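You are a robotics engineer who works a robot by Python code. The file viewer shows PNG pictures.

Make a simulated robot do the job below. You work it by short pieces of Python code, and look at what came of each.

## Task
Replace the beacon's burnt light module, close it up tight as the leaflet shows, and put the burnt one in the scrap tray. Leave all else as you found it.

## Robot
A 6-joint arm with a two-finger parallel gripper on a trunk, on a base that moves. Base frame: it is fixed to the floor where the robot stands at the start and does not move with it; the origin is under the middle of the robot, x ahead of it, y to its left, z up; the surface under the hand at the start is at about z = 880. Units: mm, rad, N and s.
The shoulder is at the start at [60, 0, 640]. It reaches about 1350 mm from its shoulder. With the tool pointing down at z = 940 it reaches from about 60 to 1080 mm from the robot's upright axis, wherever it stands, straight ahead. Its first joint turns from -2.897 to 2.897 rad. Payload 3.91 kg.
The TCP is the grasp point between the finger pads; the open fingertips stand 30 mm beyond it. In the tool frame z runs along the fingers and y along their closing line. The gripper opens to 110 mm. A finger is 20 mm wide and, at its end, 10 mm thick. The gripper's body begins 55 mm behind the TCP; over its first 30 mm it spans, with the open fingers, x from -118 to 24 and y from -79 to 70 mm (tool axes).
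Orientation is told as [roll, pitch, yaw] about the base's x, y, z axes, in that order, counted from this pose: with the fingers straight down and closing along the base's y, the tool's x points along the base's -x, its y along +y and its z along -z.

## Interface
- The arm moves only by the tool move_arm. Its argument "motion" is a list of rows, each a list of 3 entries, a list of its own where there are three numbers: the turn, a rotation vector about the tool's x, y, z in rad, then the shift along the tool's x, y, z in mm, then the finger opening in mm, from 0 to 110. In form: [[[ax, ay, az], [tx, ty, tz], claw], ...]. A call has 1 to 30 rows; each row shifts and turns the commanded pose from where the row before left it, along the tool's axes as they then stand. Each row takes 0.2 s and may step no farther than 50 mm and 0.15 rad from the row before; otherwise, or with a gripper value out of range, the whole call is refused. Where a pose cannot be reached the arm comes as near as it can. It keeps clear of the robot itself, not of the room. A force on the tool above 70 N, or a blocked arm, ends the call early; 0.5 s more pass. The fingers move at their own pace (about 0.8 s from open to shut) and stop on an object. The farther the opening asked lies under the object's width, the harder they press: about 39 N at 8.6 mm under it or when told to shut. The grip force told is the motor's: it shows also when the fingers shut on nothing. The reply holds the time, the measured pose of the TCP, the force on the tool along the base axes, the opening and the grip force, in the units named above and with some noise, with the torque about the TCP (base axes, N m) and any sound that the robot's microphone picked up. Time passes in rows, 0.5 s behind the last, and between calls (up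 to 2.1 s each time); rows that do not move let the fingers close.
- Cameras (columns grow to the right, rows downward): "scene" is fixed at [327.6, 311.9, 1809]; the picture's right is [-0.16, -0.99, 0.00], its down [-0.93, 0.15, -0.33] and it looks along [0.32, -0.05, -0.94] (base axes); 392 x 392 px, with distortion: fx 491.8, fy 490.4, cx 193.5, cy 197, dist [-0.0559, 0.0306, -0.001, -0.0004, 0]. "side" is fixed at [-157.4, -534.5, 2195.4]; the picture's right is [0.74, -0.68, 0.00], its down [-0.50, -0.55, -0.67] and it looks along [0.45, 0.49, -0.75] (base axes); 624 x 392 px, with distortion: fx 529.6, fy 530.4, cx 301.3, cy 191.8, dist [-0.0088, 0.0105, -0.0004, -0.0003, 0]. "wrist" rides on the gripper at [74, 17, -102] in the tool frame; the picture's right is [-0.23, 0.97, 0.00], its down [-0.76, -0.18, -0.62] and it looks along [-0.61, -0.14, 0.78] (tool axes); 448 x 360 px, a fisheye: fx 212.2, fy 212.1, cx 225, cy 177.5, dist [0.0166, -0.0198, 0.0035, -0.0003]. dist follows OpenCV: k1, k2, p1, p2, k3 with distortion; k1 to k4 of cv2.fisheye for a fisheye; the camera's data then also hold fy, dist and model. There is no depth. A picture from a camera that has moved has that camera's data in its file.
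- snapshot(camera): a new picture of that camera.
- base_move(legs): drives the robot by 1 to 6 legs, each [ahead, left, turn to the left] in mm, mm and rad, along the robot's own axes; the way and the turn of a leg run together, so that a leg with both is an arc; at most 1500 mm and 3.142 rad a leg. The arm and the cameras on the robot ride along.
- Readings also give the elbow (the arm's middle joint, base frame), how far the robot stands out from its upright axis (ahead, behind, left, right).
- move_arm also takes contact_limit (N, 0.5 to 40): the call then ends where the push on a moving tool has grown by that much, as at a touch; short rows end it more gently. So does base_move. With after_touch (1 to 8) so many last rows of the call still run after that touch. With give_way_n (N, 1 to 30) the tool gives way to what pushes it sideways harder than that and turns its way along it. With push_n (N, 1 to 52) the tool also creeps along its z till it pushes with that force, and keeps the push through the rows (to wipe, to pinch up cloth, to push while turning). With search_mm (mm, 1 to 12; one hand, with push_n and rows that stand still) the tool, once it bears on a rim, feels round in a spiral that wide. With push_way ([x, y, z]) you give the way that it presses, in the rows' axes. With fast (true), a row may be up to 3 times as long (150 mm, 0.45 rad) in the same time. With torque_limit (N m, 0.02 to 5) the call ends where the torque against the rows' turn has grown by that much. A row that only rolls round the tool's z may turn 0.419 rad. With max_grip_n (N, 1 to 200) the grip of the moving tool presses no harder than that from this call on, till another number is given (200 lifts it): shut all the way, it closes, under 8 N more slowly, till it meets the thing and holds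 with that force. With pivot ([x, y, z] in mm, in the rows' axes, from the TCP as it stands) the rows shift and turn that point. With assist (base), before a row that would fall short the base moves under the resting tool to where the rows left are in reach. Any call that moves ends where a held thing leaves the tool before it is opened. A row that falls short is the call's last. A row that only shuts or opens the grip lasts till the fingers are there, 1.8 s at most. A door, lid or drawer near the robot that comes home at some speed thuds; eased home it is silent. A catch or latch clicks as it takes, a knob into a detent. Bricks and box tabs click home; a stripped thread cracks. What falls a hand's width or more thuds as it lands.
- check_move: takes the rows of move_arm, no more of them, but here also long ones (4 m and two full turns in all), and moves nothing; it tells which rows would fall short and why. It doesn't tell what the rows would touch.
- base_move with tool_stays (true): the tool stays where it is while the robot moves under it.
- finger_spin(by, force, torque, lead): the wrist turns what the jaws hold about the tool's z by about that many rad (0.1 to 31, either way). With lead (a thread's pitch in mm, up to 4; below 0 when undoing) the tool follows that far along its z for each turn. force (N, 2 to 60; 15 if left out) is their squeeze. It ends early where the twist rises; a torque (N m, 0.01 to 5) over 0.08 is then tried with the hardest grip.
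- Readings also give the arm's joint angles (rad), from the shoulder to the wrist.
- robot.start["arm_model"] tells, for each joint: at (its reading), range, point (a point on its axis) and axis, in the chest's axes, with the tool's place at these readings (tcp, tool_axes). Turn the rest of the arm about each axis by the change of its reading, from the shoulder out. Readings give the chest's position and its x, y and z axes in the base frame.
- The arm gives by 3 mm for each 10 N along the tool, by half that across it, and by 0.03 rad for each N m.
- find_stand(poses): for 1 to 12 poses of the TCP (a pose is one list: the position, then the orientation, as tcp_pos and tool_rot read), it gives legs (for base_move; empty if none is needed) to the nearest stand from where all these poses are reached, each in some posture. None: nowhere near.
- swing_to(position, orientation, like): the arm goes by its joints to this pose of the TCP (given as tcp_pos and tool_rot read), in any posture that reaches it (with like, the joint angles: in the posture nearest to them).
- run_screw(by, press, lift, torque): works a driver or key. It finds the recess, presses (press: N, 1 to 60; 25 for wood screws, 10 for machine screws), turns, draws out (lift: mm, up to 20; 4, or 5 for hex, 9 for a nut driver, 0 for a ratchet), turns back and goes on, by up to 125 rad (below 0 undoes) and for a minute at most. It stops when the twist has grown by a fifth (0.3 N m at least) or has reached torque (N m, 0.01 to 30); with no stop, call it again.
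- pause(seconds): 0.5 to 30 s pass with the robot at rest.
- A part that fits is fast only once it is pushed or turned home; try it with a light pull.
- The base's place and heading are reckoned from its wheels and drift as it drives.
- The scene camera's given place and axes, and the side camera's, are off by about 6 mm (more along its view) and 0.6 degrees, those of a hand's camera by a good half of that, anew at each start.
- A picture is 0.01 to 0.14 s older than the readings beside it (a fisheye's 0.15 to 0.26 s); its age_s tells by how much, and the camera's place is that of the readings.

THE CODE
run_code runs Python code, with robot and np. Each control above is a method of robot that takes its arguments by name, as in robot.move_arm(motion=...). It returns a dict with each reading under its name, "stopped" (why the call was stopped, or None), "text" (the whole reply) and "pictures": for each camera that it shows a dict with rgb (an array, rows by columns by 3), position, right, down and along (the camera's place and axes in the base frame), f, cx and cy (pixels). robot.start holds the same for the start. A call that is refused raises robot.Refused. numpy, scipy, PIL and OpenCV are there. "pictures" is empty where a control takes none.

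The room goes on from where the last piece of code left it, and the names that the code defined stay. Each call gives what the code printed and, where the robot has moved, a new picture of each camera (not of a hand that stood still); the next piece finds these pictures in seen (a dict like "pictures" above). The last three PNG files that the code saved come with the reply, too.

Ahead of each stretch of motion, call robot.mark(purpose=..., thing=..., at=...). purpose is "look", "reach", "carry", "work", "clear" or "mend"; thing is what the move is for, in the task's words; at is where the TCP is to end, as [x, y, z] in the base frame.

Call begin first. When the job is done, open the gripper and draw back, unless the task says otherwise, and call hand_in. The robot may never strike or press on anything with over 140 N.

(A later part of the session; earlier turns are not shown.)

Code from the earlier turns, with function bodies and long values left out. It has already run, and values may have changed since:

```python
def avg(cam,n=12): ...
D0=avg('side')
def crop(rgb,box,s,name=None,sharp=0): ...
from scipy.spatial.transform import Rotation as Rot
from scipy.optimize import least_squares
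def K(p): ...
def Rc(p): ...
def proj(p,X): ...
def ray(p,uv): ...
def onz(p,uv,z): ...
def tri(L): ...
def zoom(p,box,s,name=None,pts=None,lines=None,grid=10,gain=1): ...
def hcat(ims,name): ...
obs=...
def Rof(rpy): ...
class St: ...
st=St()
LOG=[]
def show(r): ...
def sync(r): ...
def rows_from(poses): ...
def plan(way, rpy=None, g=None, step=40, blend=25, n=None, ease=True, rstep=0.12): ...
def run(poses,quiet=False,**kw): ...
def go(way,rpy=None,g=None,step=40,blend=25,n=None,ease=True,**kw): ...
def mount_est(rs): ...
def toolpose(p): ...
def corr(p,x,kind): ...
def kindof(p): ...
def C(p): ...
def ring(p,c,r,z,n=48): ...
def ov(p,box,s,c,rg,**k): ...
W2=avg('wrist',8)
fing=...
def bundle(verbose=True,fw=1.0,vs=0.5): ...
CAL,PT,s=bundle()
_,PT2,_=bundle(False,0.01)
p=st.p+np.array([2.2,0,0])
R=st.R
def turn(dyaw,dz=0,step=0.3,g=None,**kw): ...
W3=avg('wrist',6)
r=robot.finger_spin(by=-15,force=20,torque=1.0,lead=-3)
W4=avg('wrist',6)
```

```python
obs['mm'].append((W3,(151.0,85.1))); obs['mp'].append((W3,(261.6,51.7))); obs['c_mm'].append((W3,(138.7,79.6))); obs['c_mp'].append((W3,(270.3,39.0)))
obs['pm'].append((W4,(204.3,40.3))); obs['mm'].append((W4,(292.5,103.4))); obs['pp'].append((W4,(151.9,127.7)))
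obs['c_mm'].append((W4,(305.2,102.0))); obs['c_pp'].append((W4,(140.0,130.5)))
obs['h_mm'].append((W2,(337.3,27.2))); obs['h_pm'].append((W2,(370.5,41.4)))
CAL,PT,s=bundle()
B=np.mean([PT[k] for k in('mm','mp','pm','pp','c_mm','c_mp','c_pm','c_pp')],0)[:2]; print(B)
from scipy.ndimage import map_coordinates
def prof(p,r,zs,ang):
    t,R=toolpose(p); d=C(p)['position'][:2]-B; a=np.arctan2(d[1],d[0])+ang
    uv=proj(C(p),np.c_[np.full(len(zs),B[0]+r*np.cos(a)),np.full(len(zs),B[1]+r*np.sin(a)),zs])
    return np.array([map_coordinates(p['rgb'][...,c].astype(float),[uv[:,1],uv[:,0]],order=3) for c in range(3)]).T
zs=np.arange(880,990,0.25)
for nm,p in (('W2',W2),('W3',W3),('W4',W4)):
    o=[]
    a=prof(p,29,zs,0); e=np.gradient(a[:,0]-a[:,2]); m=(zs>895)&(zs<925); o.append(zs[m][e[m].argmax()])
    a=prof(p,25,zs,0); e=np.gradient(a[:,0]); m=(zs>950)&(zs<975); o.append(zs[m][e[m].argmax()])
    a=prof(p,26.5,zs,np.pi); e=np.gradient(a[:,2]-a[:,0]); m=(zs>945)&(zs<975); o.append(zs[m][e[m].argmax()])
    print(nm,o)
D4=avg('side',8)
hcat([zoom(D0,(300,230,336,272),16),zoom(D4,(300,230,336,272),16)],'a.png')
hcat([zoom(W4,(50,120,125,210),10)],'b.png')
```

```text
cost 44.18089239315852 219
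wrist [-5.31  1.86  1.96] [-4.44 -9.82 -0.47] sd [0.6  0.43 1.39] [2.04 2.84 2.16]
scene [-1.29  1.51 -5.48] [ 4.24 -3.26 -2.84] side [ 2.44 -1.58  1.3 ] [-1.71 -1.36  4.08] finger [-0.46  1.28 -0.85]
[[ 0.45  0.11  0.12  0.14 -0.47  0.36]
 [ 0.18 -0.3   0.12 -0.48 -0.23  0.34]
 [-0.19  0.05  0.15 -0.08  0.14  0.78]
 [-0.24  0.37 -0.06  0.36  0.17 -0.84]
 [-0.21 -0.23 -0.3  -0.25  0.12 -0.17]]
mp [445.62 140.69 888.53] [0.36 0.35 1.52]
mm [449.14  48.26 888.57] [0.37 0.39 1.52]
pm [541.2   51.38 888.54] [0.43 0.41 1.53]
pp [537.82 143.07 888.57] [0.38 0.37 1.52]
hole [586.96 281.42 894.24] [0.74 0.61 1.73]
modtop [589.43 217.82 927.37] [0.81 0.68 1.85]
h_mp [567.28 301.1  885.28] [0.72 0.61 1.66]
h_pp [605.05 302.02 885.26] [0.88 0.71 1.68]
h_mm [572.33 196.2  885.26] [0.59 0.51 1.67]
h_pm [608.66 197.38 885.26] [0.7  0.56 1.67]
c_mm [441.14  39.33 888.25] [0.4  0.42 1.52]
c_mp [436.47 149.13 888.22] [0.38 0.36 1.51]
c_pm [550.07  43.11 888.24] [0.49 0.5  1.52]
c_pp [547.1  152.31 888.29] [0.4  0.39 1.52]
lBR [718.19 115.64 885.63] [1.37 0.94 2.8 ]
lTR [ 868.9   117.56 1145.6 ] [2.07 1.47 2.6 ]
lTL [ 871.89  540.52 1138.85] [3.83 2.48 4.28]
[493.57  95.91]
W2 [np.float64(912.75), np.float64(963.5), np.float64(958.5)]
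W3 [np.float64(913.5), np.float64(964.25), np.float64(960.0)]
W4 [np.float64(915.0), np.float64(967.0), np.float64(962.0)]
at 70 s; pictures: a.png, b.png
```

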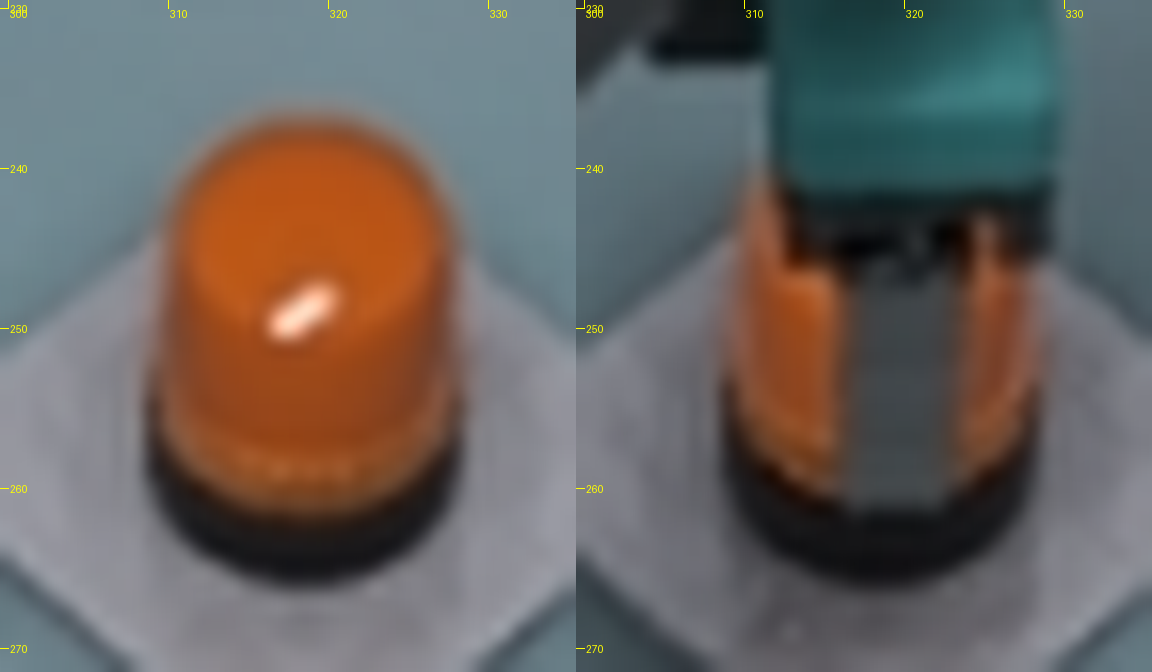

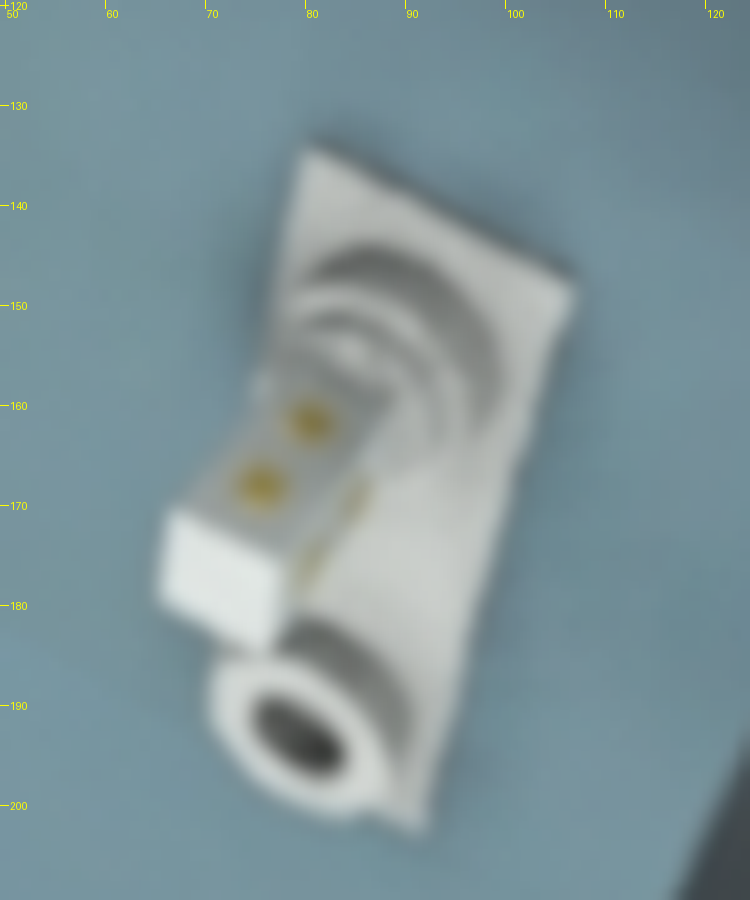

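```python
st.p,st.R=toolpose(W4); st.g=69.3
yaw=2.443
robot.mark(purpose='work',thing="beacon's dome",at=[493.6,95.9,972])
p=np.array([493.5,96.0,962.5]); R=Rof([0,0,yaw])
r=run([(p,R,62),(p,R,0),(p,R,0),(p,R,0)],max_grip_n=25)
r=go([p+[0,0,8]],n=4,ease=False,contact_limit=6)
```

```text
time_s: 71.7
tcp_pos: [493.3, 95.8, 963.1]
tool_rot: [-0.001, -0.001, 2.441]
wrist_force: [-0.3, -1.6, 0.2]
mean force: [-0.14, -1.14, 0.26]
ft_torque: [-0.04, -0.02, 0.01]
opening: 54.8
grasp_force: 22.1
joint angles: [-0.216, -0.255, 0.0, 2.012, 0.0, 1.382, -2.225]
elbow: [-43.8, -21.2, 1225.6]
joints allow a turn about the tool's z of: [5.236, -0.698]
robot x, y, heading: [2.9, 1.5, -0.002]
stands out: [561.0, 305.0, 305.0, 305.0]
chest position: [61.4, -0.9, 639.0]
chest axes: [[1.0, -0.0001, -0.0018], [0.0001, 1.0, -0.0001], [0.0018, 0.0001, 1.0]]
time_s: 72.9
tcp_pos: [493.3, 95.8, 963.1]
tool_rot: [-0.001, -0.001, 2.441]
wrist_force: [-0.1, -0.2, 0.0]
ft_torque: [-0.01, -0.02, 0.05]
opening: 54.8
grasp_force: 21.9
joint angles: [-0.216, -0.255, 0.0, 2.012, 0.0, 1.382, -2.225]
elbow: [-43.1, -22.7, 1224.7]
joints allow a turn about the tool's z of: [5.236, -0.698]
robot x, y, heading: [2.9, 1.5, -0.002]
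stands out: [561.0, 305.0, 305.0, 305.0]
chest position: [61.5, -0.8, 639.0]
chest axes: [[1.0, -0.0001, -0.0018], [0.0001, 1.0, -0.0001], [0.0018, 0.0001, 1.0]]
stopped in row 3: the force on the tool changed by as much as was asked; the commanded pose now lies on the row's line, as far along as the tool got
at 73 s; pictures: scene, wrist, side
```

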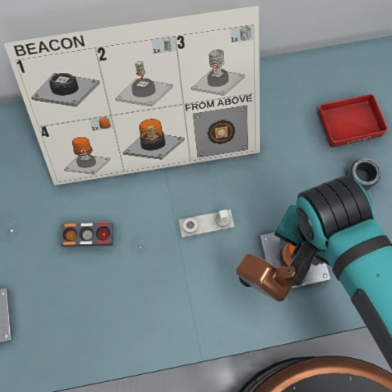

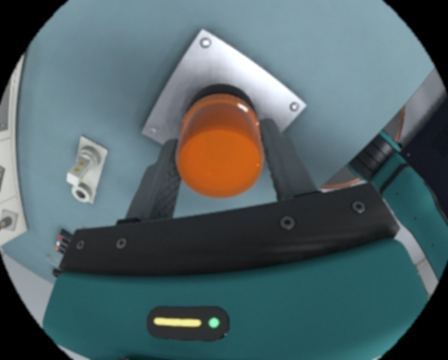

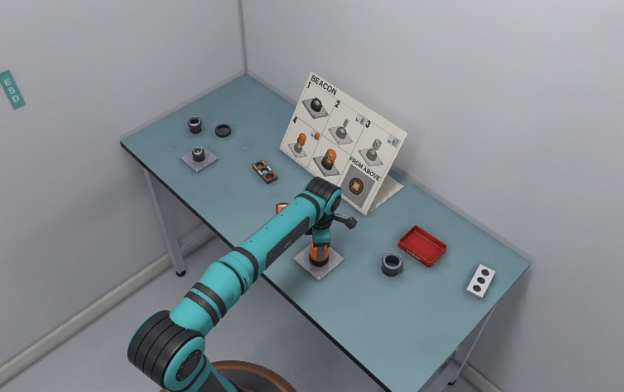

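```python
robot.mark(purpose='work',thing="beacon's dome",at=[493.6,95.9,968])
r=robot.finger_spin(by=-15,force=20,torque=1.0,lead=-1.5)
print(r['text']); sync(r); LOG.append(r)
W5=avg('wrist',6); print(toolpose(W5)[0])
def domeh(p):
    o=[]
    a=prof(p,29,zs,0); e=np.gradient(a[:,0]-a[:,2]); m=(zs>895)&(zs<935); o.append(zs[m][e[m].argmax()])
    a=prof(p,25,zs,0); e=np.gradient(a[:,0]); m=(zs>950)&(zs<985); o.append(zs[m][e[m].argmax()])
    a=prof(p,26.5,zs,np.pi); e=np.gradient(a[:,2]-a[:,0]); m=(zs>945)&(zs<985); o.append(zs[m][e[m].argmax()])
    return np.array(o)
print(domeh(W2),domeh(W4),domeh(W5))
hcat([zoom(W4,(130,30,310,210),4,grid=20),zoom(W5,(130,30,310,210),4,grid=20)],'a.png')
```

```text
time_s: 88.8
tcp_pos: [492.4, 96.4, 967.9]
tool_rot: [-0.004, 0.003, 2.791]
wrist_force: [-0.2, 0.5, -0.3]
ft_torque: [-0.02, -0.01, 0.01]
opening: 54.7
grasp_force: 18.9
joint angles: [-0.216, -0.258, 0.0, 2.005, 0.002, 1.391, -2.574]
elbow: [-44.3, -23.9, 1224.2]
robot x, y, heading: [2.9, 1.5, -0.002]
stands out: [582.0, 305.0, 305.0, 305.0]
chest position: [61.4, -0.8, 639.0]
chest axes: [[1.0, 0.0, -0.0018], [0.0, 1.0, -0.0002], [0.0018, 0.0002, 1.0]]
fingers rolled: -3.491
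strokes: 2
stopped: it has come off its thread and is still held
[493.59  95.94 967.98]
[912.75 963.5  958.5 ] [915. 967. 962.] [920.25 971.   967.25]
at 89 s; pictures: scene, wrist, side, a.png
```

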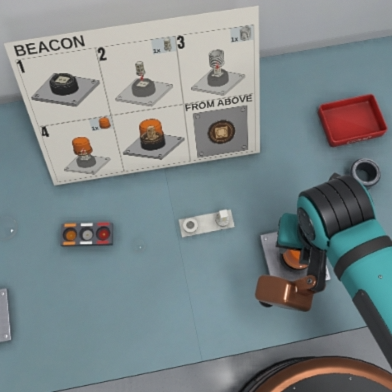

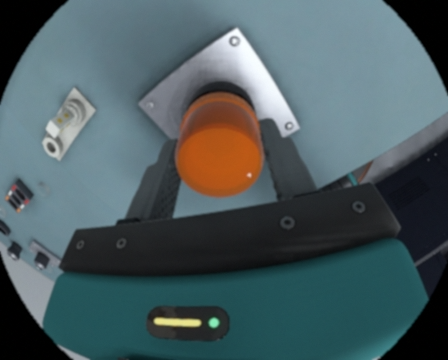

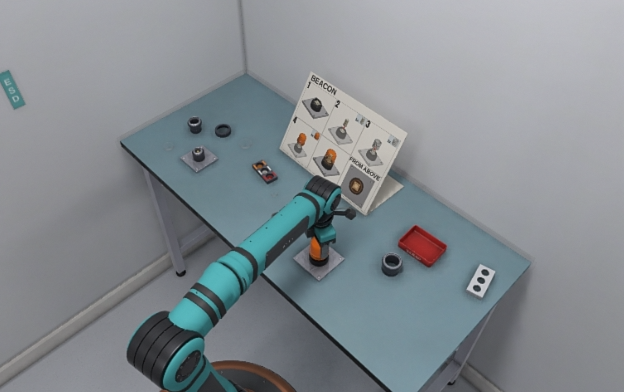

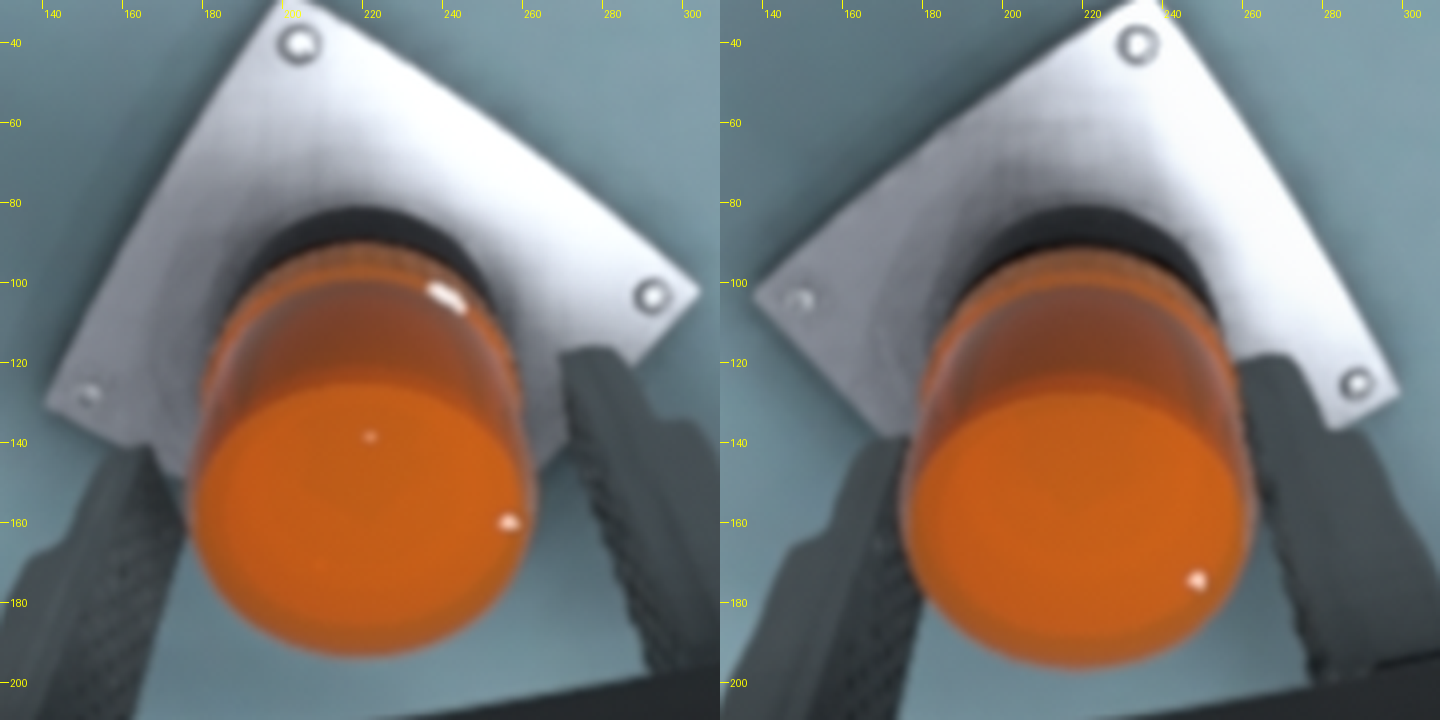

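```python
st.p,st.R=toolpose(W5); st.g=0
robot.mark(purpose='carry',thing="beacon's dome",at=[490,-35,933])
r=go([[493.6,95.9,1022]],[0,0,2.79],step=12,contact_limit=8,max_grip_n=25)
if not r['stopped']:
    r=go([[493.6,95.9,1035],[490,-35,1035],[490,-35,945]],[0,0,0.03],blend=45,n=24)
W6=avg('wrist',8); S6=avg('scene',8); D6=avg('side',8)
hcat([zoom(S6,(262,222,332,292),10),zoom(D6,(295,230,345,280),14)],'a.png')
zoom(W6,(280,40,430,170),8,'b.png')
```

```text
time_s: 91.6
tcp_pos: [492.6, 96.0, 1021.6]
tool_rot: [-0.002, 0.001, 2.791]
wrist_force: [0.4, 0.1, -0.9]
ft_torque: [-0.02, -0.01, -0.02]
opening: 54.7
grasp_force: 23.7
joint angles: [-0.216, -0.262, 0.0, 1.911, 0.002, 1.491, -2.574]
elbow: [-50.0, -22.6, 1227.1]
joints allow a turn about the tool's z of: [5.585, -0.349]
robot x, y, heading: [2.9, 1.5, -0.002]
stands out: [581.0, 305.0, 305.0, 305.0]
chest position: [61.4, -0.8, 639.0]
chest axes: [[1.0, 0.0, -0.0017], [0.0, 1.0, -0.0002], [0.0017, 0.0002, 1.0]]
time_s: 96.8
tcp_pos: [489.2, -35.4, 946.0]
tool_rot: [0.002, 0.001, 0.033]
wrist_force: [0.3, -0.7, -0.8]
ft_torque: [0.01, -0.01, 0.0]
opening: 54.7
grasp_force: 23.4
joint angles: [0.084, -0.274, 0.0, 2.061, 0.002, 1.354, -0.115]
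elbow: [-54.9, 7.3, 1223.1]
joints allow a turn about the tool's z of: [2.967, -2.793]
robot x, y, heading: [2.9, 1.5, -0.002]
stands out: [613.0, 305.0, 305.0, 305.0]
chest position: [61.4, -0.9, 639.0]
chest axes: [[1.0, 0.0, -0.0017], [0.0, 1.0, 0.0001], [0.0017, -0.0001, 1.0]]
at 97 s; pictures: scene, wrist, side, a.png, b.png
```

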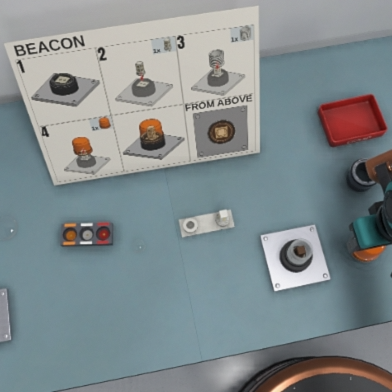

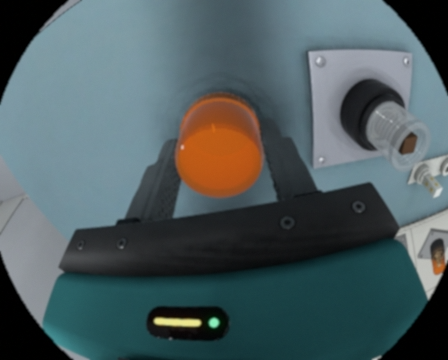

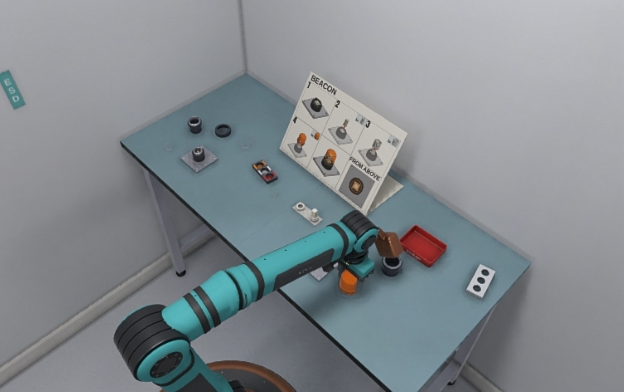

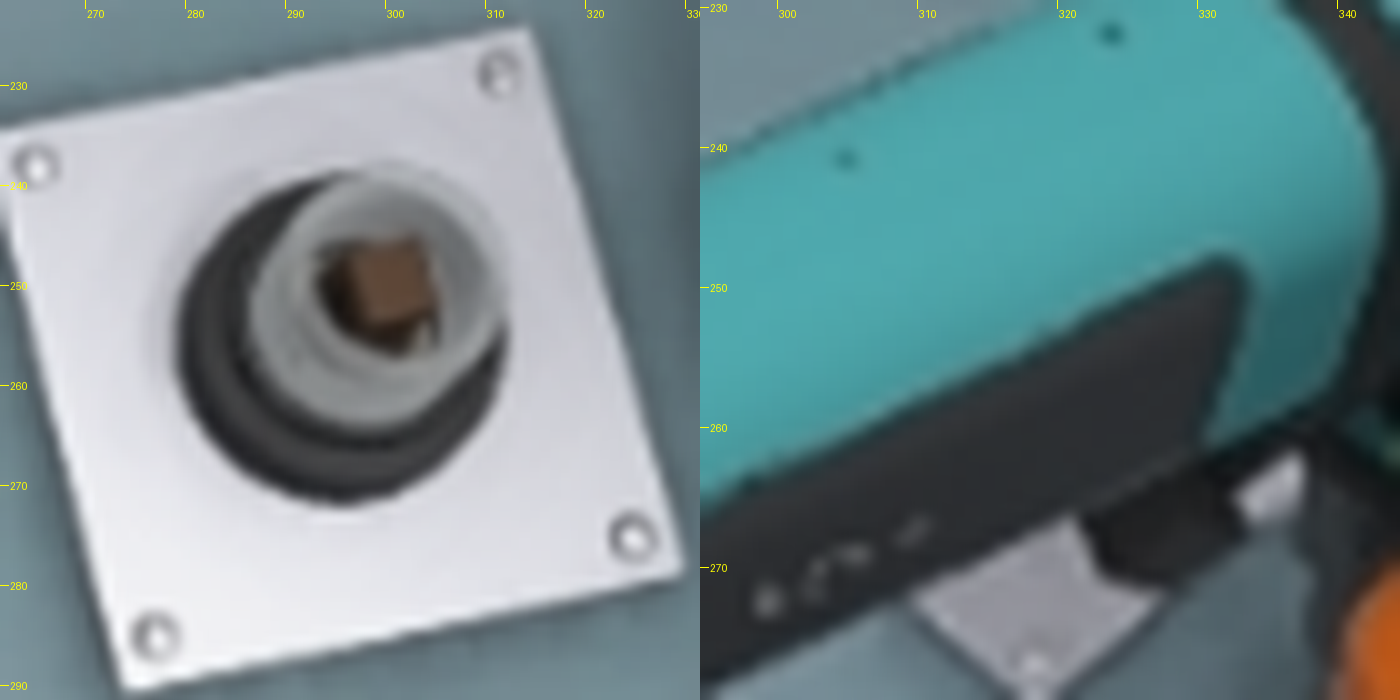

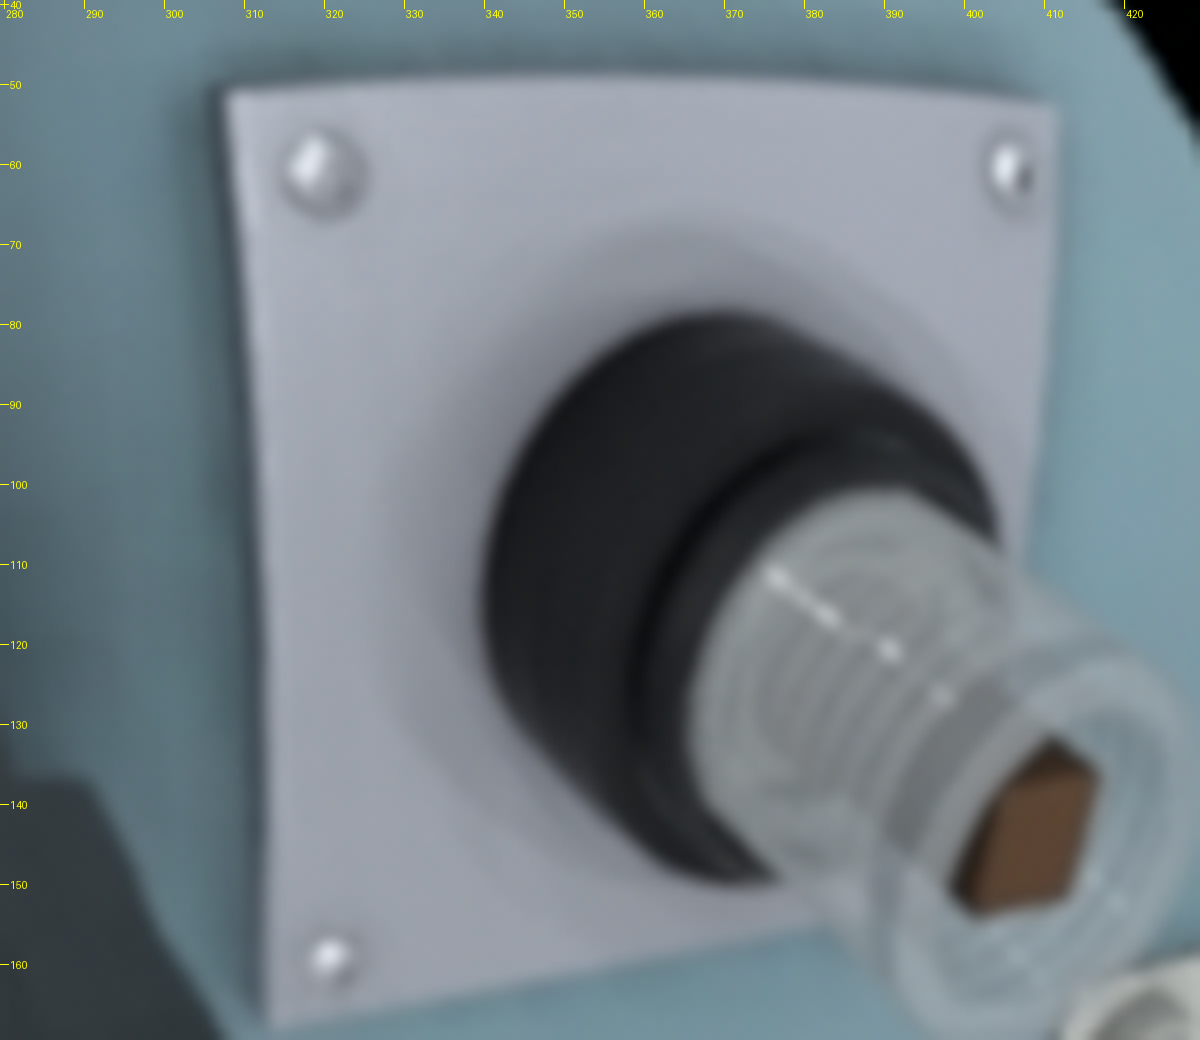

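```python
r=go([[490,-35,924]],n=7,ease=False,contact_limit=3)
W7=avg('wrist',8); print(toolpose(W7)[0])
obs['mm'].append((W6,(320.0,61.3))); obs['mp'].append((W6,(405.8,60.8))); obs['pm'].append((W6,(320.9,159.7)))
obs['c_mm'].append((W6,(307.5,50.8))); obs['c_mp'].append((W6,(412.0,52.3))); obs['c_pm'].append((W6,(312.6,168)))
CAL,PT,s=bundle()
B=np.mean([PT[k] for k in('mm','mp','pm','pp','c_mm','c_mp','c_pm','c_pp')],0)[:2]; print(B)
print('burnt top',tri([(C(W6),(408.2,145)),(C(S6),(300.3,249.7))]))
rg=[(29,888.3),(29,911),(25,920),(20,920),(20,950),(15,950)]
hcat([ov(W6,(330,70,440,180),7,B,rg),ov(S6,(275,232,320,277),15,B,rg)],'a.png')
zoom(W7,(330,70,448,200),8,'b.png',gain=1.3)
```

```text
time_s: 98.9
tcp_pos: [488.5, -35.7, 929.2]
tool_rot: [0.0, -0.001, 0.033]
wrist_force: [0.8, 0.4, 0.6]
ft_torque: [0.0, -0.07, -0.01]
opening: 54.7
grasp_force: 23.7
joint angles: [0.084, -0.271, 0.0, 2.089, 0.0, 1.323, -0.115]
elbow: [-54.3, 6.9, 1222.2]
joints allow a turn about the tool's z of: [2.967, -2.793]
robot x, y, heading: [2.9, 1.5, -0.002]
stands out: [612.0, 305.0, 305.0, 305.0]
chest position: [61.4, -0.9, 639.0]
chest axes: [[1.0, 0.0, -0.0017], [0.0, 1.0, 0.0001], [0.0017, -0.0001, 1.0]]
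stopped in row 7: the force on the tool changed by as much as was asked; the commanded pose now lies on the row's line, as far along as the tool got
[489.47 -34.3  928.96]
cost 48.032314468647 237
wrist [-5.47  2.02  2.11] [ -3.43 -10.1    0.41] sd [0.54 0.38 1.38] [1.72 2.53 1.89]
scene [-0.88  1.25 -6.32] [ 4.45 -3.21 -3.78] side [ 3.26 -0.32  0.38] [-1.6  -0.81  3.17] finger [-0.48  1.18 -1.04]
[[ 0.48  0.07  0.09  0.14 -0.49  0.38]
 [ 0.08 -0.14  0.16 -0.29 -0.16  0.26]
 [-0.2   0.16  0.24 -0.    0.12  0.75]
 [-0.32  0.48  0.03  0.44  0.23 -0.99]
 [ 0.24 -0.35 -0.31 -0.45 -0.13  0.24]
 [-0.3  -0.23 -0.15 -0.24  0.24 -0.23]]
mp [445.73 140.71 888.97] [0.34 0.34 1.47]
mm [449.13  48.57 889.09] [0.33 0.32 1.47]
pm [540.98  51.45 889.01] [0.38 0.35 1.48]
pp [537.67 143.02 889.03] [0.36 0.36 1.47]
hole [587.   281.15 894.37] [0.72 0.58 1.7 ]
modtop [589.39 217.63 927.6 ] [0.8  0.66 1.82]
h_mp [567.38 300.83 885.4 ] [0.7  0.58 1.64]
h_pp [605.12 301.71 885.37] [0.86 0.68 1.66]
h_mm [572.28 196.01 885.37] [0.58 0.49 1.65]
h_pm [608.54 197.16 885.37] [0.69 0.54 1.65]
c_mm [440.96  39.5  888.58] [0.35 0.34 1.47]
c_mp [436.62 149.18 888.66] [0.35 0.35 1.46]
c_pm [549.81  43.3  888.64] [0.43 0.38 1.48]
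c_pp [546.95 152.23 888.69] [0.38 0.38 1.47]
lBR [717.86 115.45 885.88] [1.35 0.89 2.78]
lTR [ 868.43  117.16 1145.5 ] [2.03 1.39 2.59]
lTL [ 871.85  539.62 1138.79] [3.78 2.4  4.27]
[493.48  96.  ]
burnt top (array([493.44,  96.98, 948.32]), [array([ 0.2, -0.6]), array([ 0. , -0.3])])
at 99 s; pictures: scene, wrist, side, a.png, b.png
```

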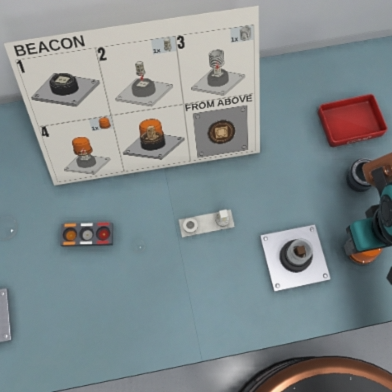

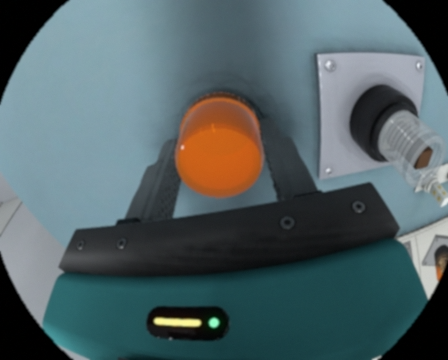

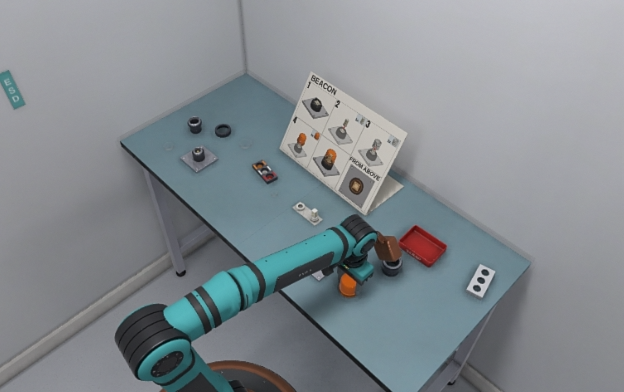

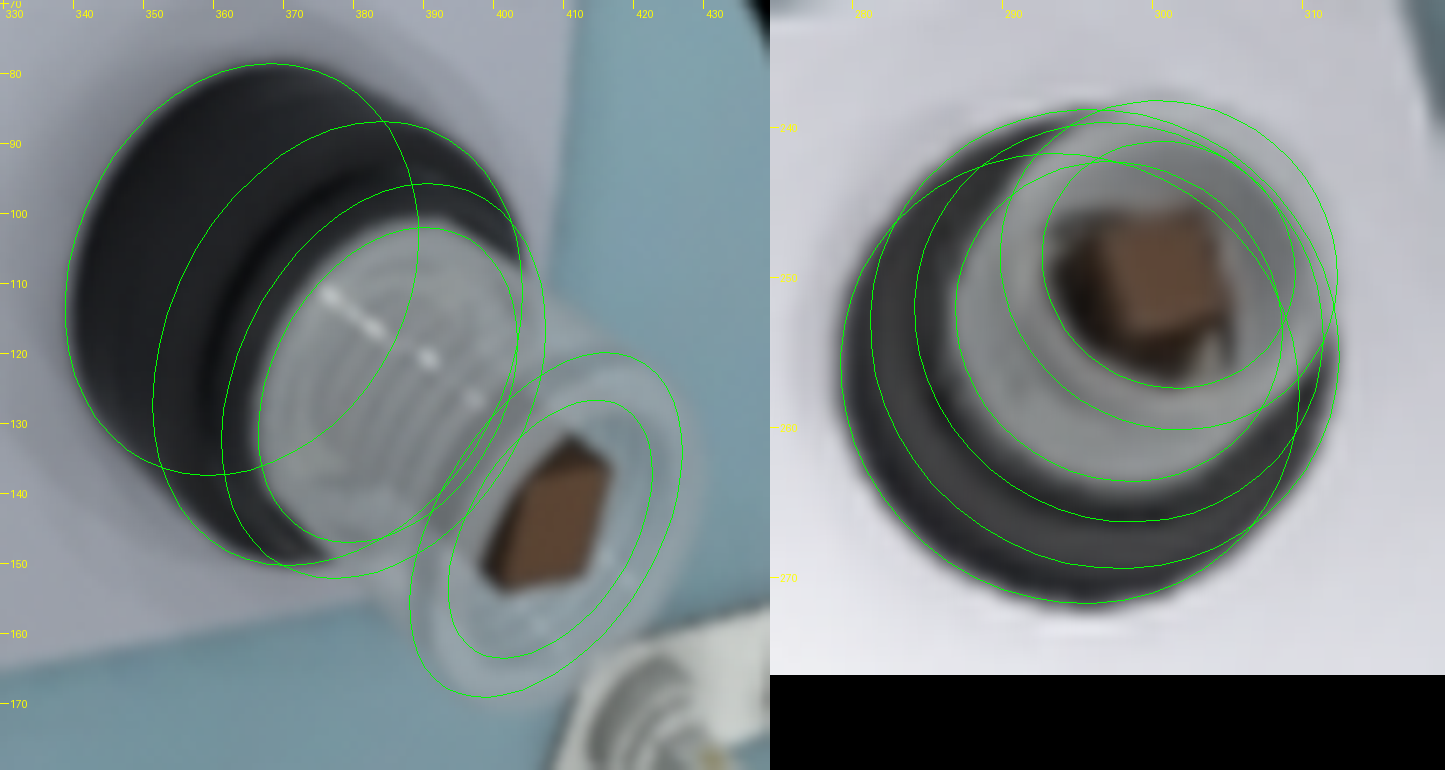

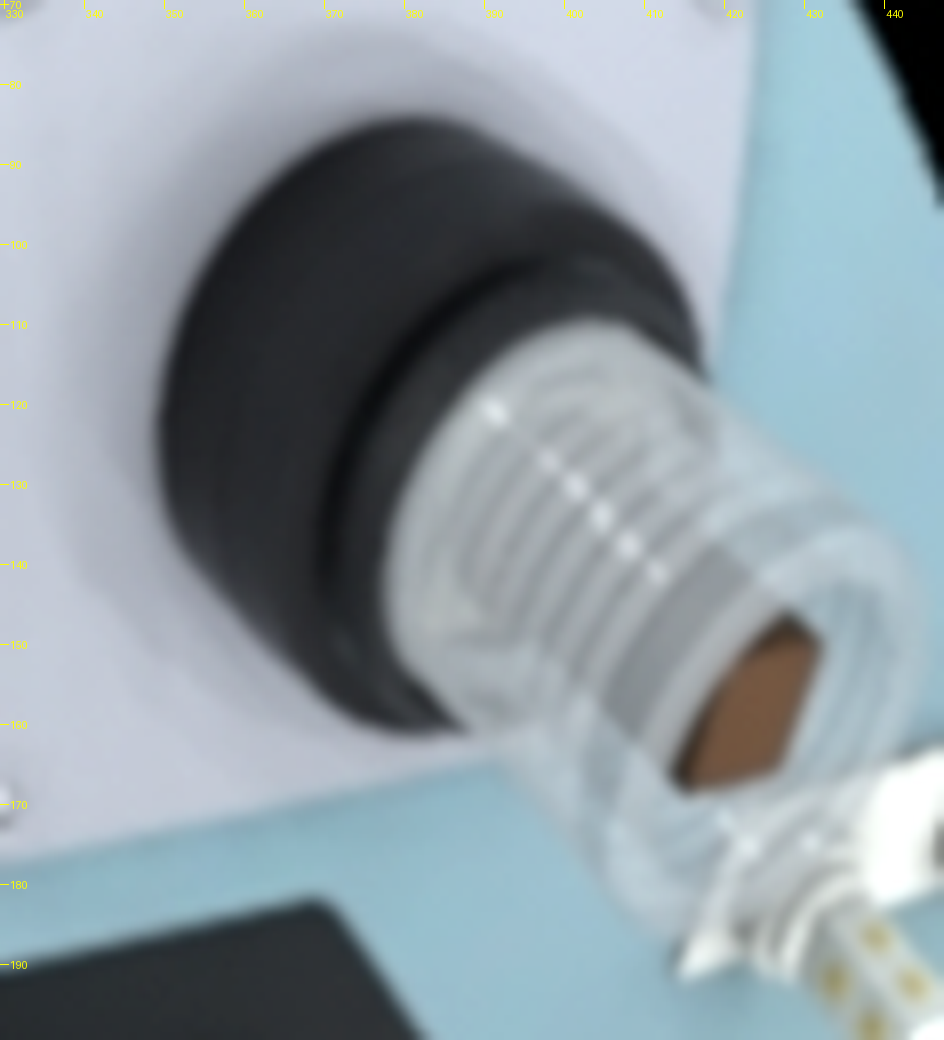

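```python
DOME=np.array([489.4,-34.7,929.0])
st.p=DOME.copy(); st.R=Rof([0,0,0.033])
robot.mark(purpose='clear',thing="beacon's dome",at=[489.4,-34.7,985])
st.g=60
ps=[(st.p,st.R,60),(st.p,st.R,70)]
st.g=70
ps+=plan([[489.4,-34.7,985]],g=70,n=3)
r=run(ps,quiet=True); show(r)
robot.mark(purpose='reach',thing="clear lens",at=[493.5,96,958])
r=go([[489.4,-30,1008],[493.5,96,1008],[493.5,96,958]],[0,0,0.033],g=60,blend=25,step=28)
W8=avg('wrist',8); print(toolpose(W8)[0])
rg=[(29,888.3),(25,920),(20,920),(20,953),(15,953)]
hcat([ov(W8,(160,70,290,200),6,B,rg),zoom(W8,(160,70,290,200),6)],'a.png')
```

```text
t 100.9 pos [486.9, -36.1, 982.2] rot [0.0, 0.001, 0.033] F [0.0, 0.1, -0.4] T [-0.02, 0.04, -0.03] open 69.7 grip 0.1 stopped None
time_s: 103.2
tcp_pos: [493.7, 94.7, 958.9]
tool_rot: [0.004, -0.001, 0.035]
wrist_force: [-0.6, -0.3, 0.2]
ft_torque: [-0.02, -0.01, -0.02]
opening: 60.4
grasp_force: 0.1
joint angles: [-0.213, -0.255, 0.0, 2.021, 0.003, 1.374, 0.18]
elbow: [-45.0, -21.9, 1224.8]
joints allow a turn about the tool's z of: [2.793, -3.142]
robot x, y, heading: [2.9, 1.5, -0.002]
stands out: [616.0, 305.0, 305.0, 305.0]
chest position: [61.4, -0.8, 639.0]
chest axes: [[1.0, 0.0, -0.0018], [0.0, 1.0, -0.0002], [0.0018, 0.0002, 1.0]]
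[492.97  95.3  956.5 ]
at 103 s; pictures: scene, wrist, side, a.png
```

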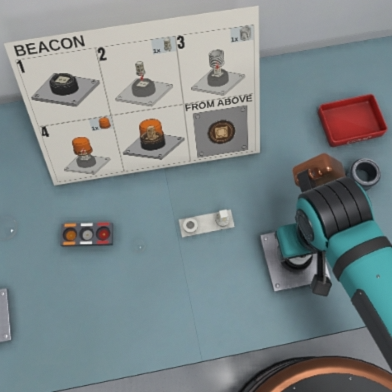

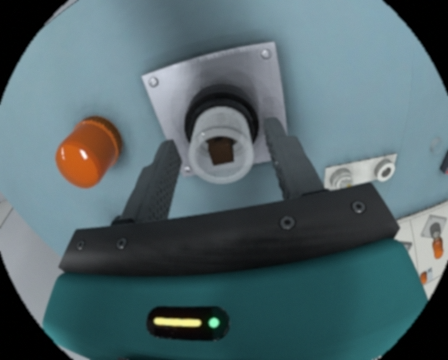

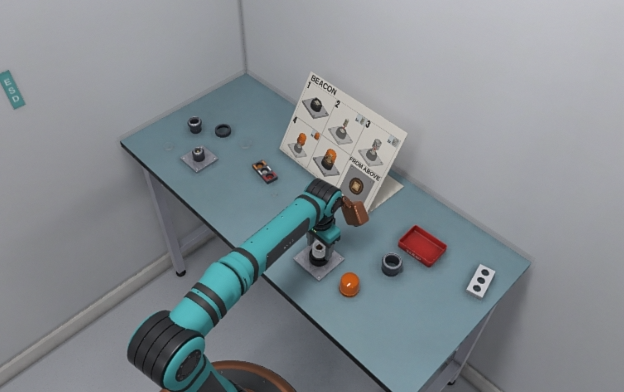

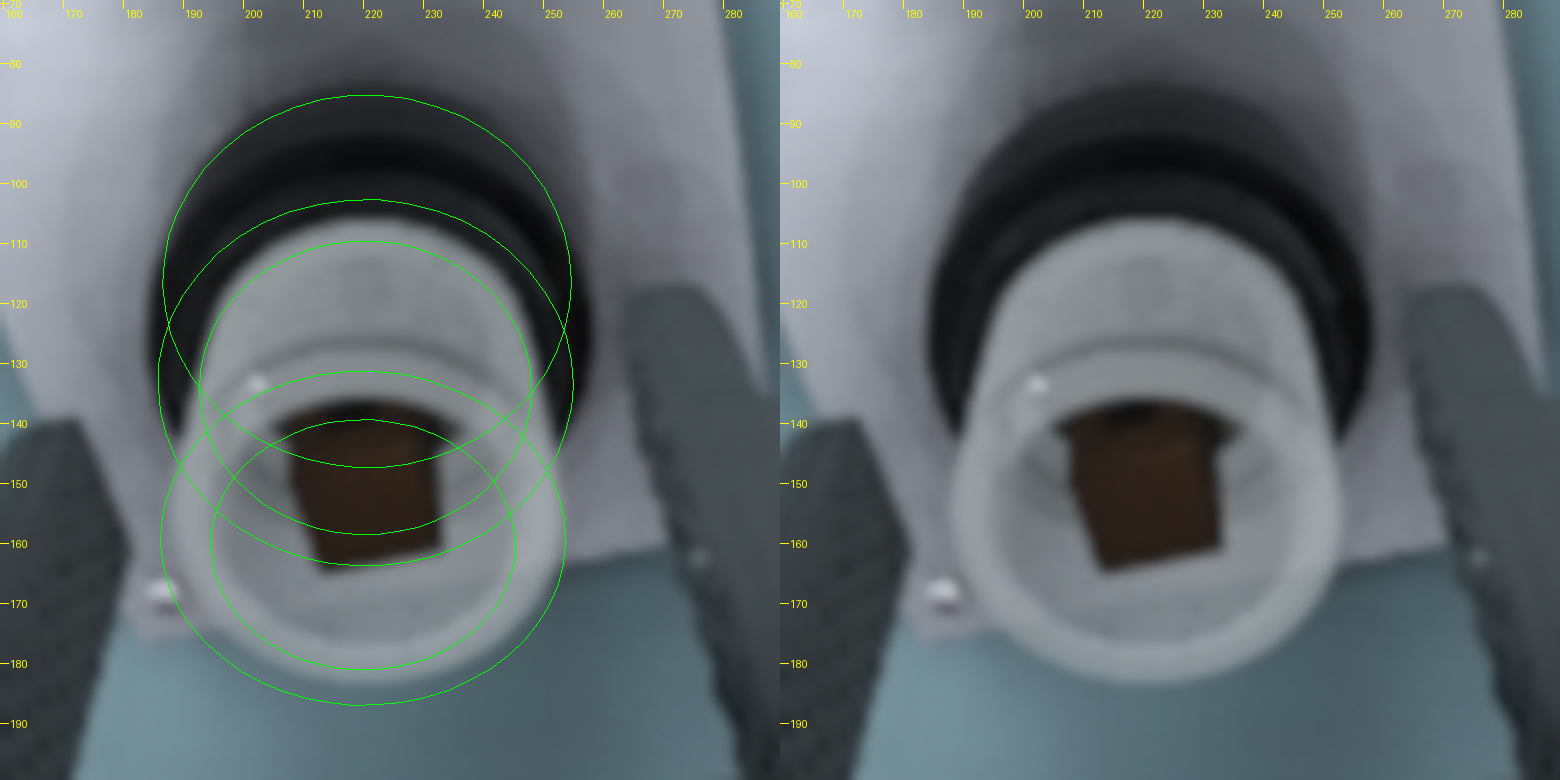

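```python
robot.mark(purpose='reach',thing="clear lens",at=[493.5,96,958])
p=st.p.copy(); R=st.R
r=run([(p,R,48),(p,R,0),(p,R,0),(p,R,0)],max_grip_n=14)
W9=avg('wrist',6); print(toolpose(W9)[0])
if 36<r['opening']<44:
    robot.mark(purpose='carry',thing="clear lens",at=[485,210,922])
    r=go([[493.5,96,998]],step=10,contact_limit=6)
    W10=avg('wrist',6); print(toolpose(W10)[0])
    hcat([zoom(W9,(160,50,290,200),6),zoom(W10,(160,50,290,200),6)],'a.png')
```

```text
time_s: 105.5
tcp_pos: [494.1, 94.8, 958.7]
tool_rot: [0.004, 0.001, 0.035]
wrist_force: [-0.5, 1.2, 0.3]
mean force: [-0.08, 0.15, 0.0]
ft_torque: [0.05, 0.01, 0.01]
opening: 39.3
grasp_force: 10.9
joint angles: [-0.213, -0.255, 0.0, 2.021, 0.003, 1.374, 0.18]
elbow: [-41.5, -18.7, 1226.4]
joints allow a turn about the tool's z of: [2.793, -3.142]
robot x, y, heading: [2.9, 1.5, -0.002]
stands out: [617.0, 305.0, 305.0, 305.0]
chest position: [61.4, -0.7, 639.0]
chest axes: [[1.0, 0.0, -0.0018], [0.0, 1.0, -0.0003], [0.0018, 0.0003, 1.0]]
[494.02  95.24 957.33]
time_s: 107.7
tcp_pos: [492.8, 95.7, 996.3]
tool_rot: [0.004, 0.001, 0.033]
wrist_force: [-0.3, 0.2, -0.2]
ft_torque: [-0.03, 0.01, -0.01]
opening: 39.3
grasp_force: 11.3
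joint angles: [-0.215, -0.258, 0.0, 1.953, 0.003, 1.447, 0.182]
elbow: [-45.4, -23.4, 1224.1]
joints allow a turn about the tool's z of: [2.793, -3.142]
robot x, y, heading: [2.9, 1.5, -0.002]
stands out: [617.0, 305.0, 305.0, 305.0]
chest position: [61.4, -0.8, 639.0]
chest axes: [[1.0, 0.0, -0.0018], [0.0, 1.0, -0.0002], [0.0018, 0.0002, 1.0]]
[493.8   94.83 995.68]
at 108 s; pictures: scene, wrist, side, a.png
```

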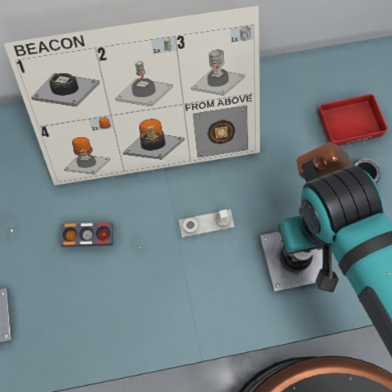

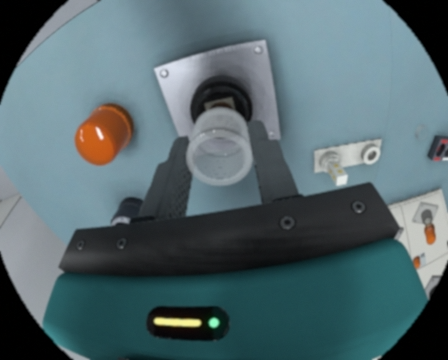

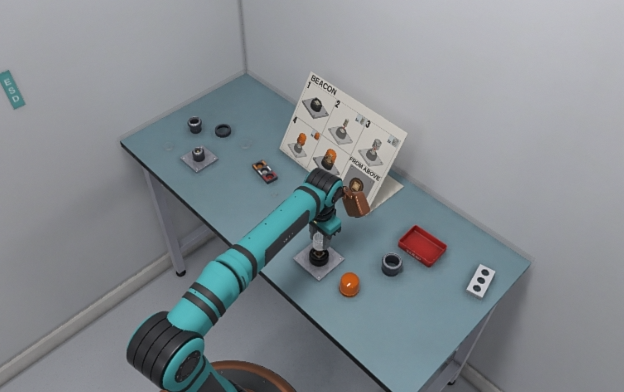

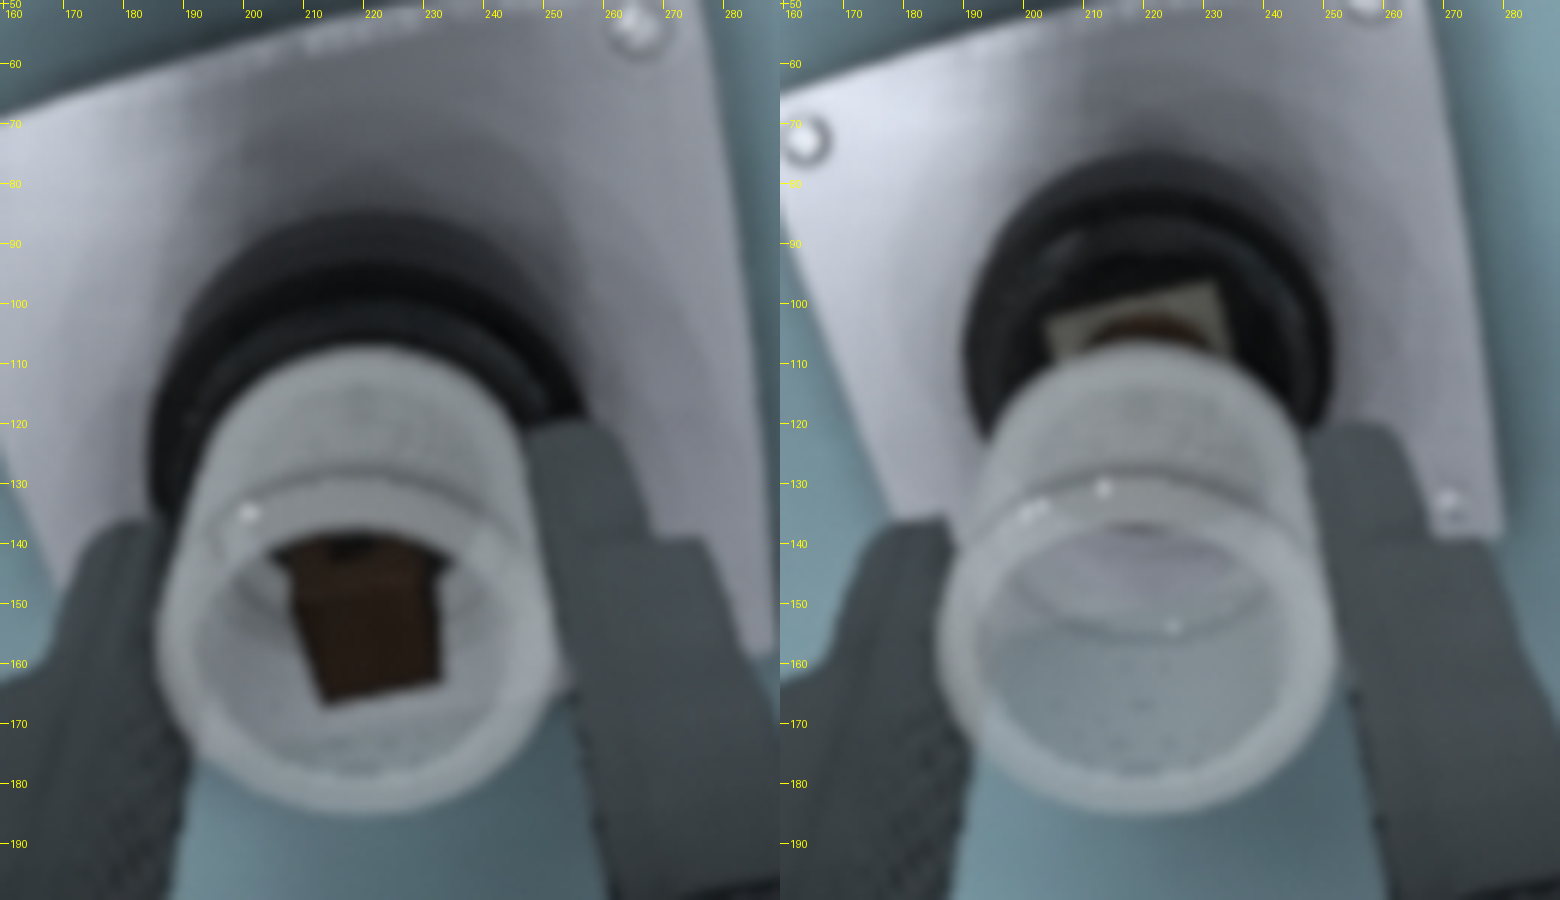

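```python
LENS_IN=np.array([493.5,96,958.])
r=go([[493.5,96,1020],[485,212,1020],[485,212,938]],blend=30,step=30,quiet=True); show(r)
W11=avg('wrist',8); S11=avg('scene',8)
r=go([[485,212,915]],n=8,ease=False,contact_limit=2.5)
W12=avg('wrist',8); print(toolpose(W12)[0])
hcat([zoom(S11,(275,232,320,277),15),zoom(W11,(20,110,120,220),7,gain=1.4)],'a.png')
```

```text
t 110.1 pos [485.0, 210.5, 938.1] rot [0.002, 0.003, 0.035] F [0.6, -1.2, -0.4] T [0.0, 0.0, 0.01] open 39.3 grip 11.5 stopped None
time_s: 112.0
tcp_pos: [484.3, 210.7, 922.0]
tool_rot: [0.002, 0.001, 0.033]
wrist_force: [1.0, 0.7, -0.6]
ft_torque: [-0.02, 0.0, 0.01]
opening: 39.3
grasp_force: 11.3
joint angles: [-0.463, -0.19, 0.0, 2.032, 0.002, 1.3, 0.429]
elbow: [1.7, -31.7, 1231.0]
joints allow a turn about the tool's z of: [2.443, -3.316]
robot x, y, heading: [2.9, 1.5, -0.002]
stands out: [609.0, 305.0, 305.0, 305.0]
chest position: [61.5, -0.6, 639.0]
chest axes: [[1.0, 0.0, -0.0019], [0.0, 1.0, -0.0005], [0.0019, 0.0005, 1.0]]
stopped in row 7: the force on the tool changed by as much as was asked; the commanded pose now lies on the row's line, as far along as the tool got
[485.46 212.79 922.96]
at 112 s; pictures: scene, wrist, side, a.png
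```

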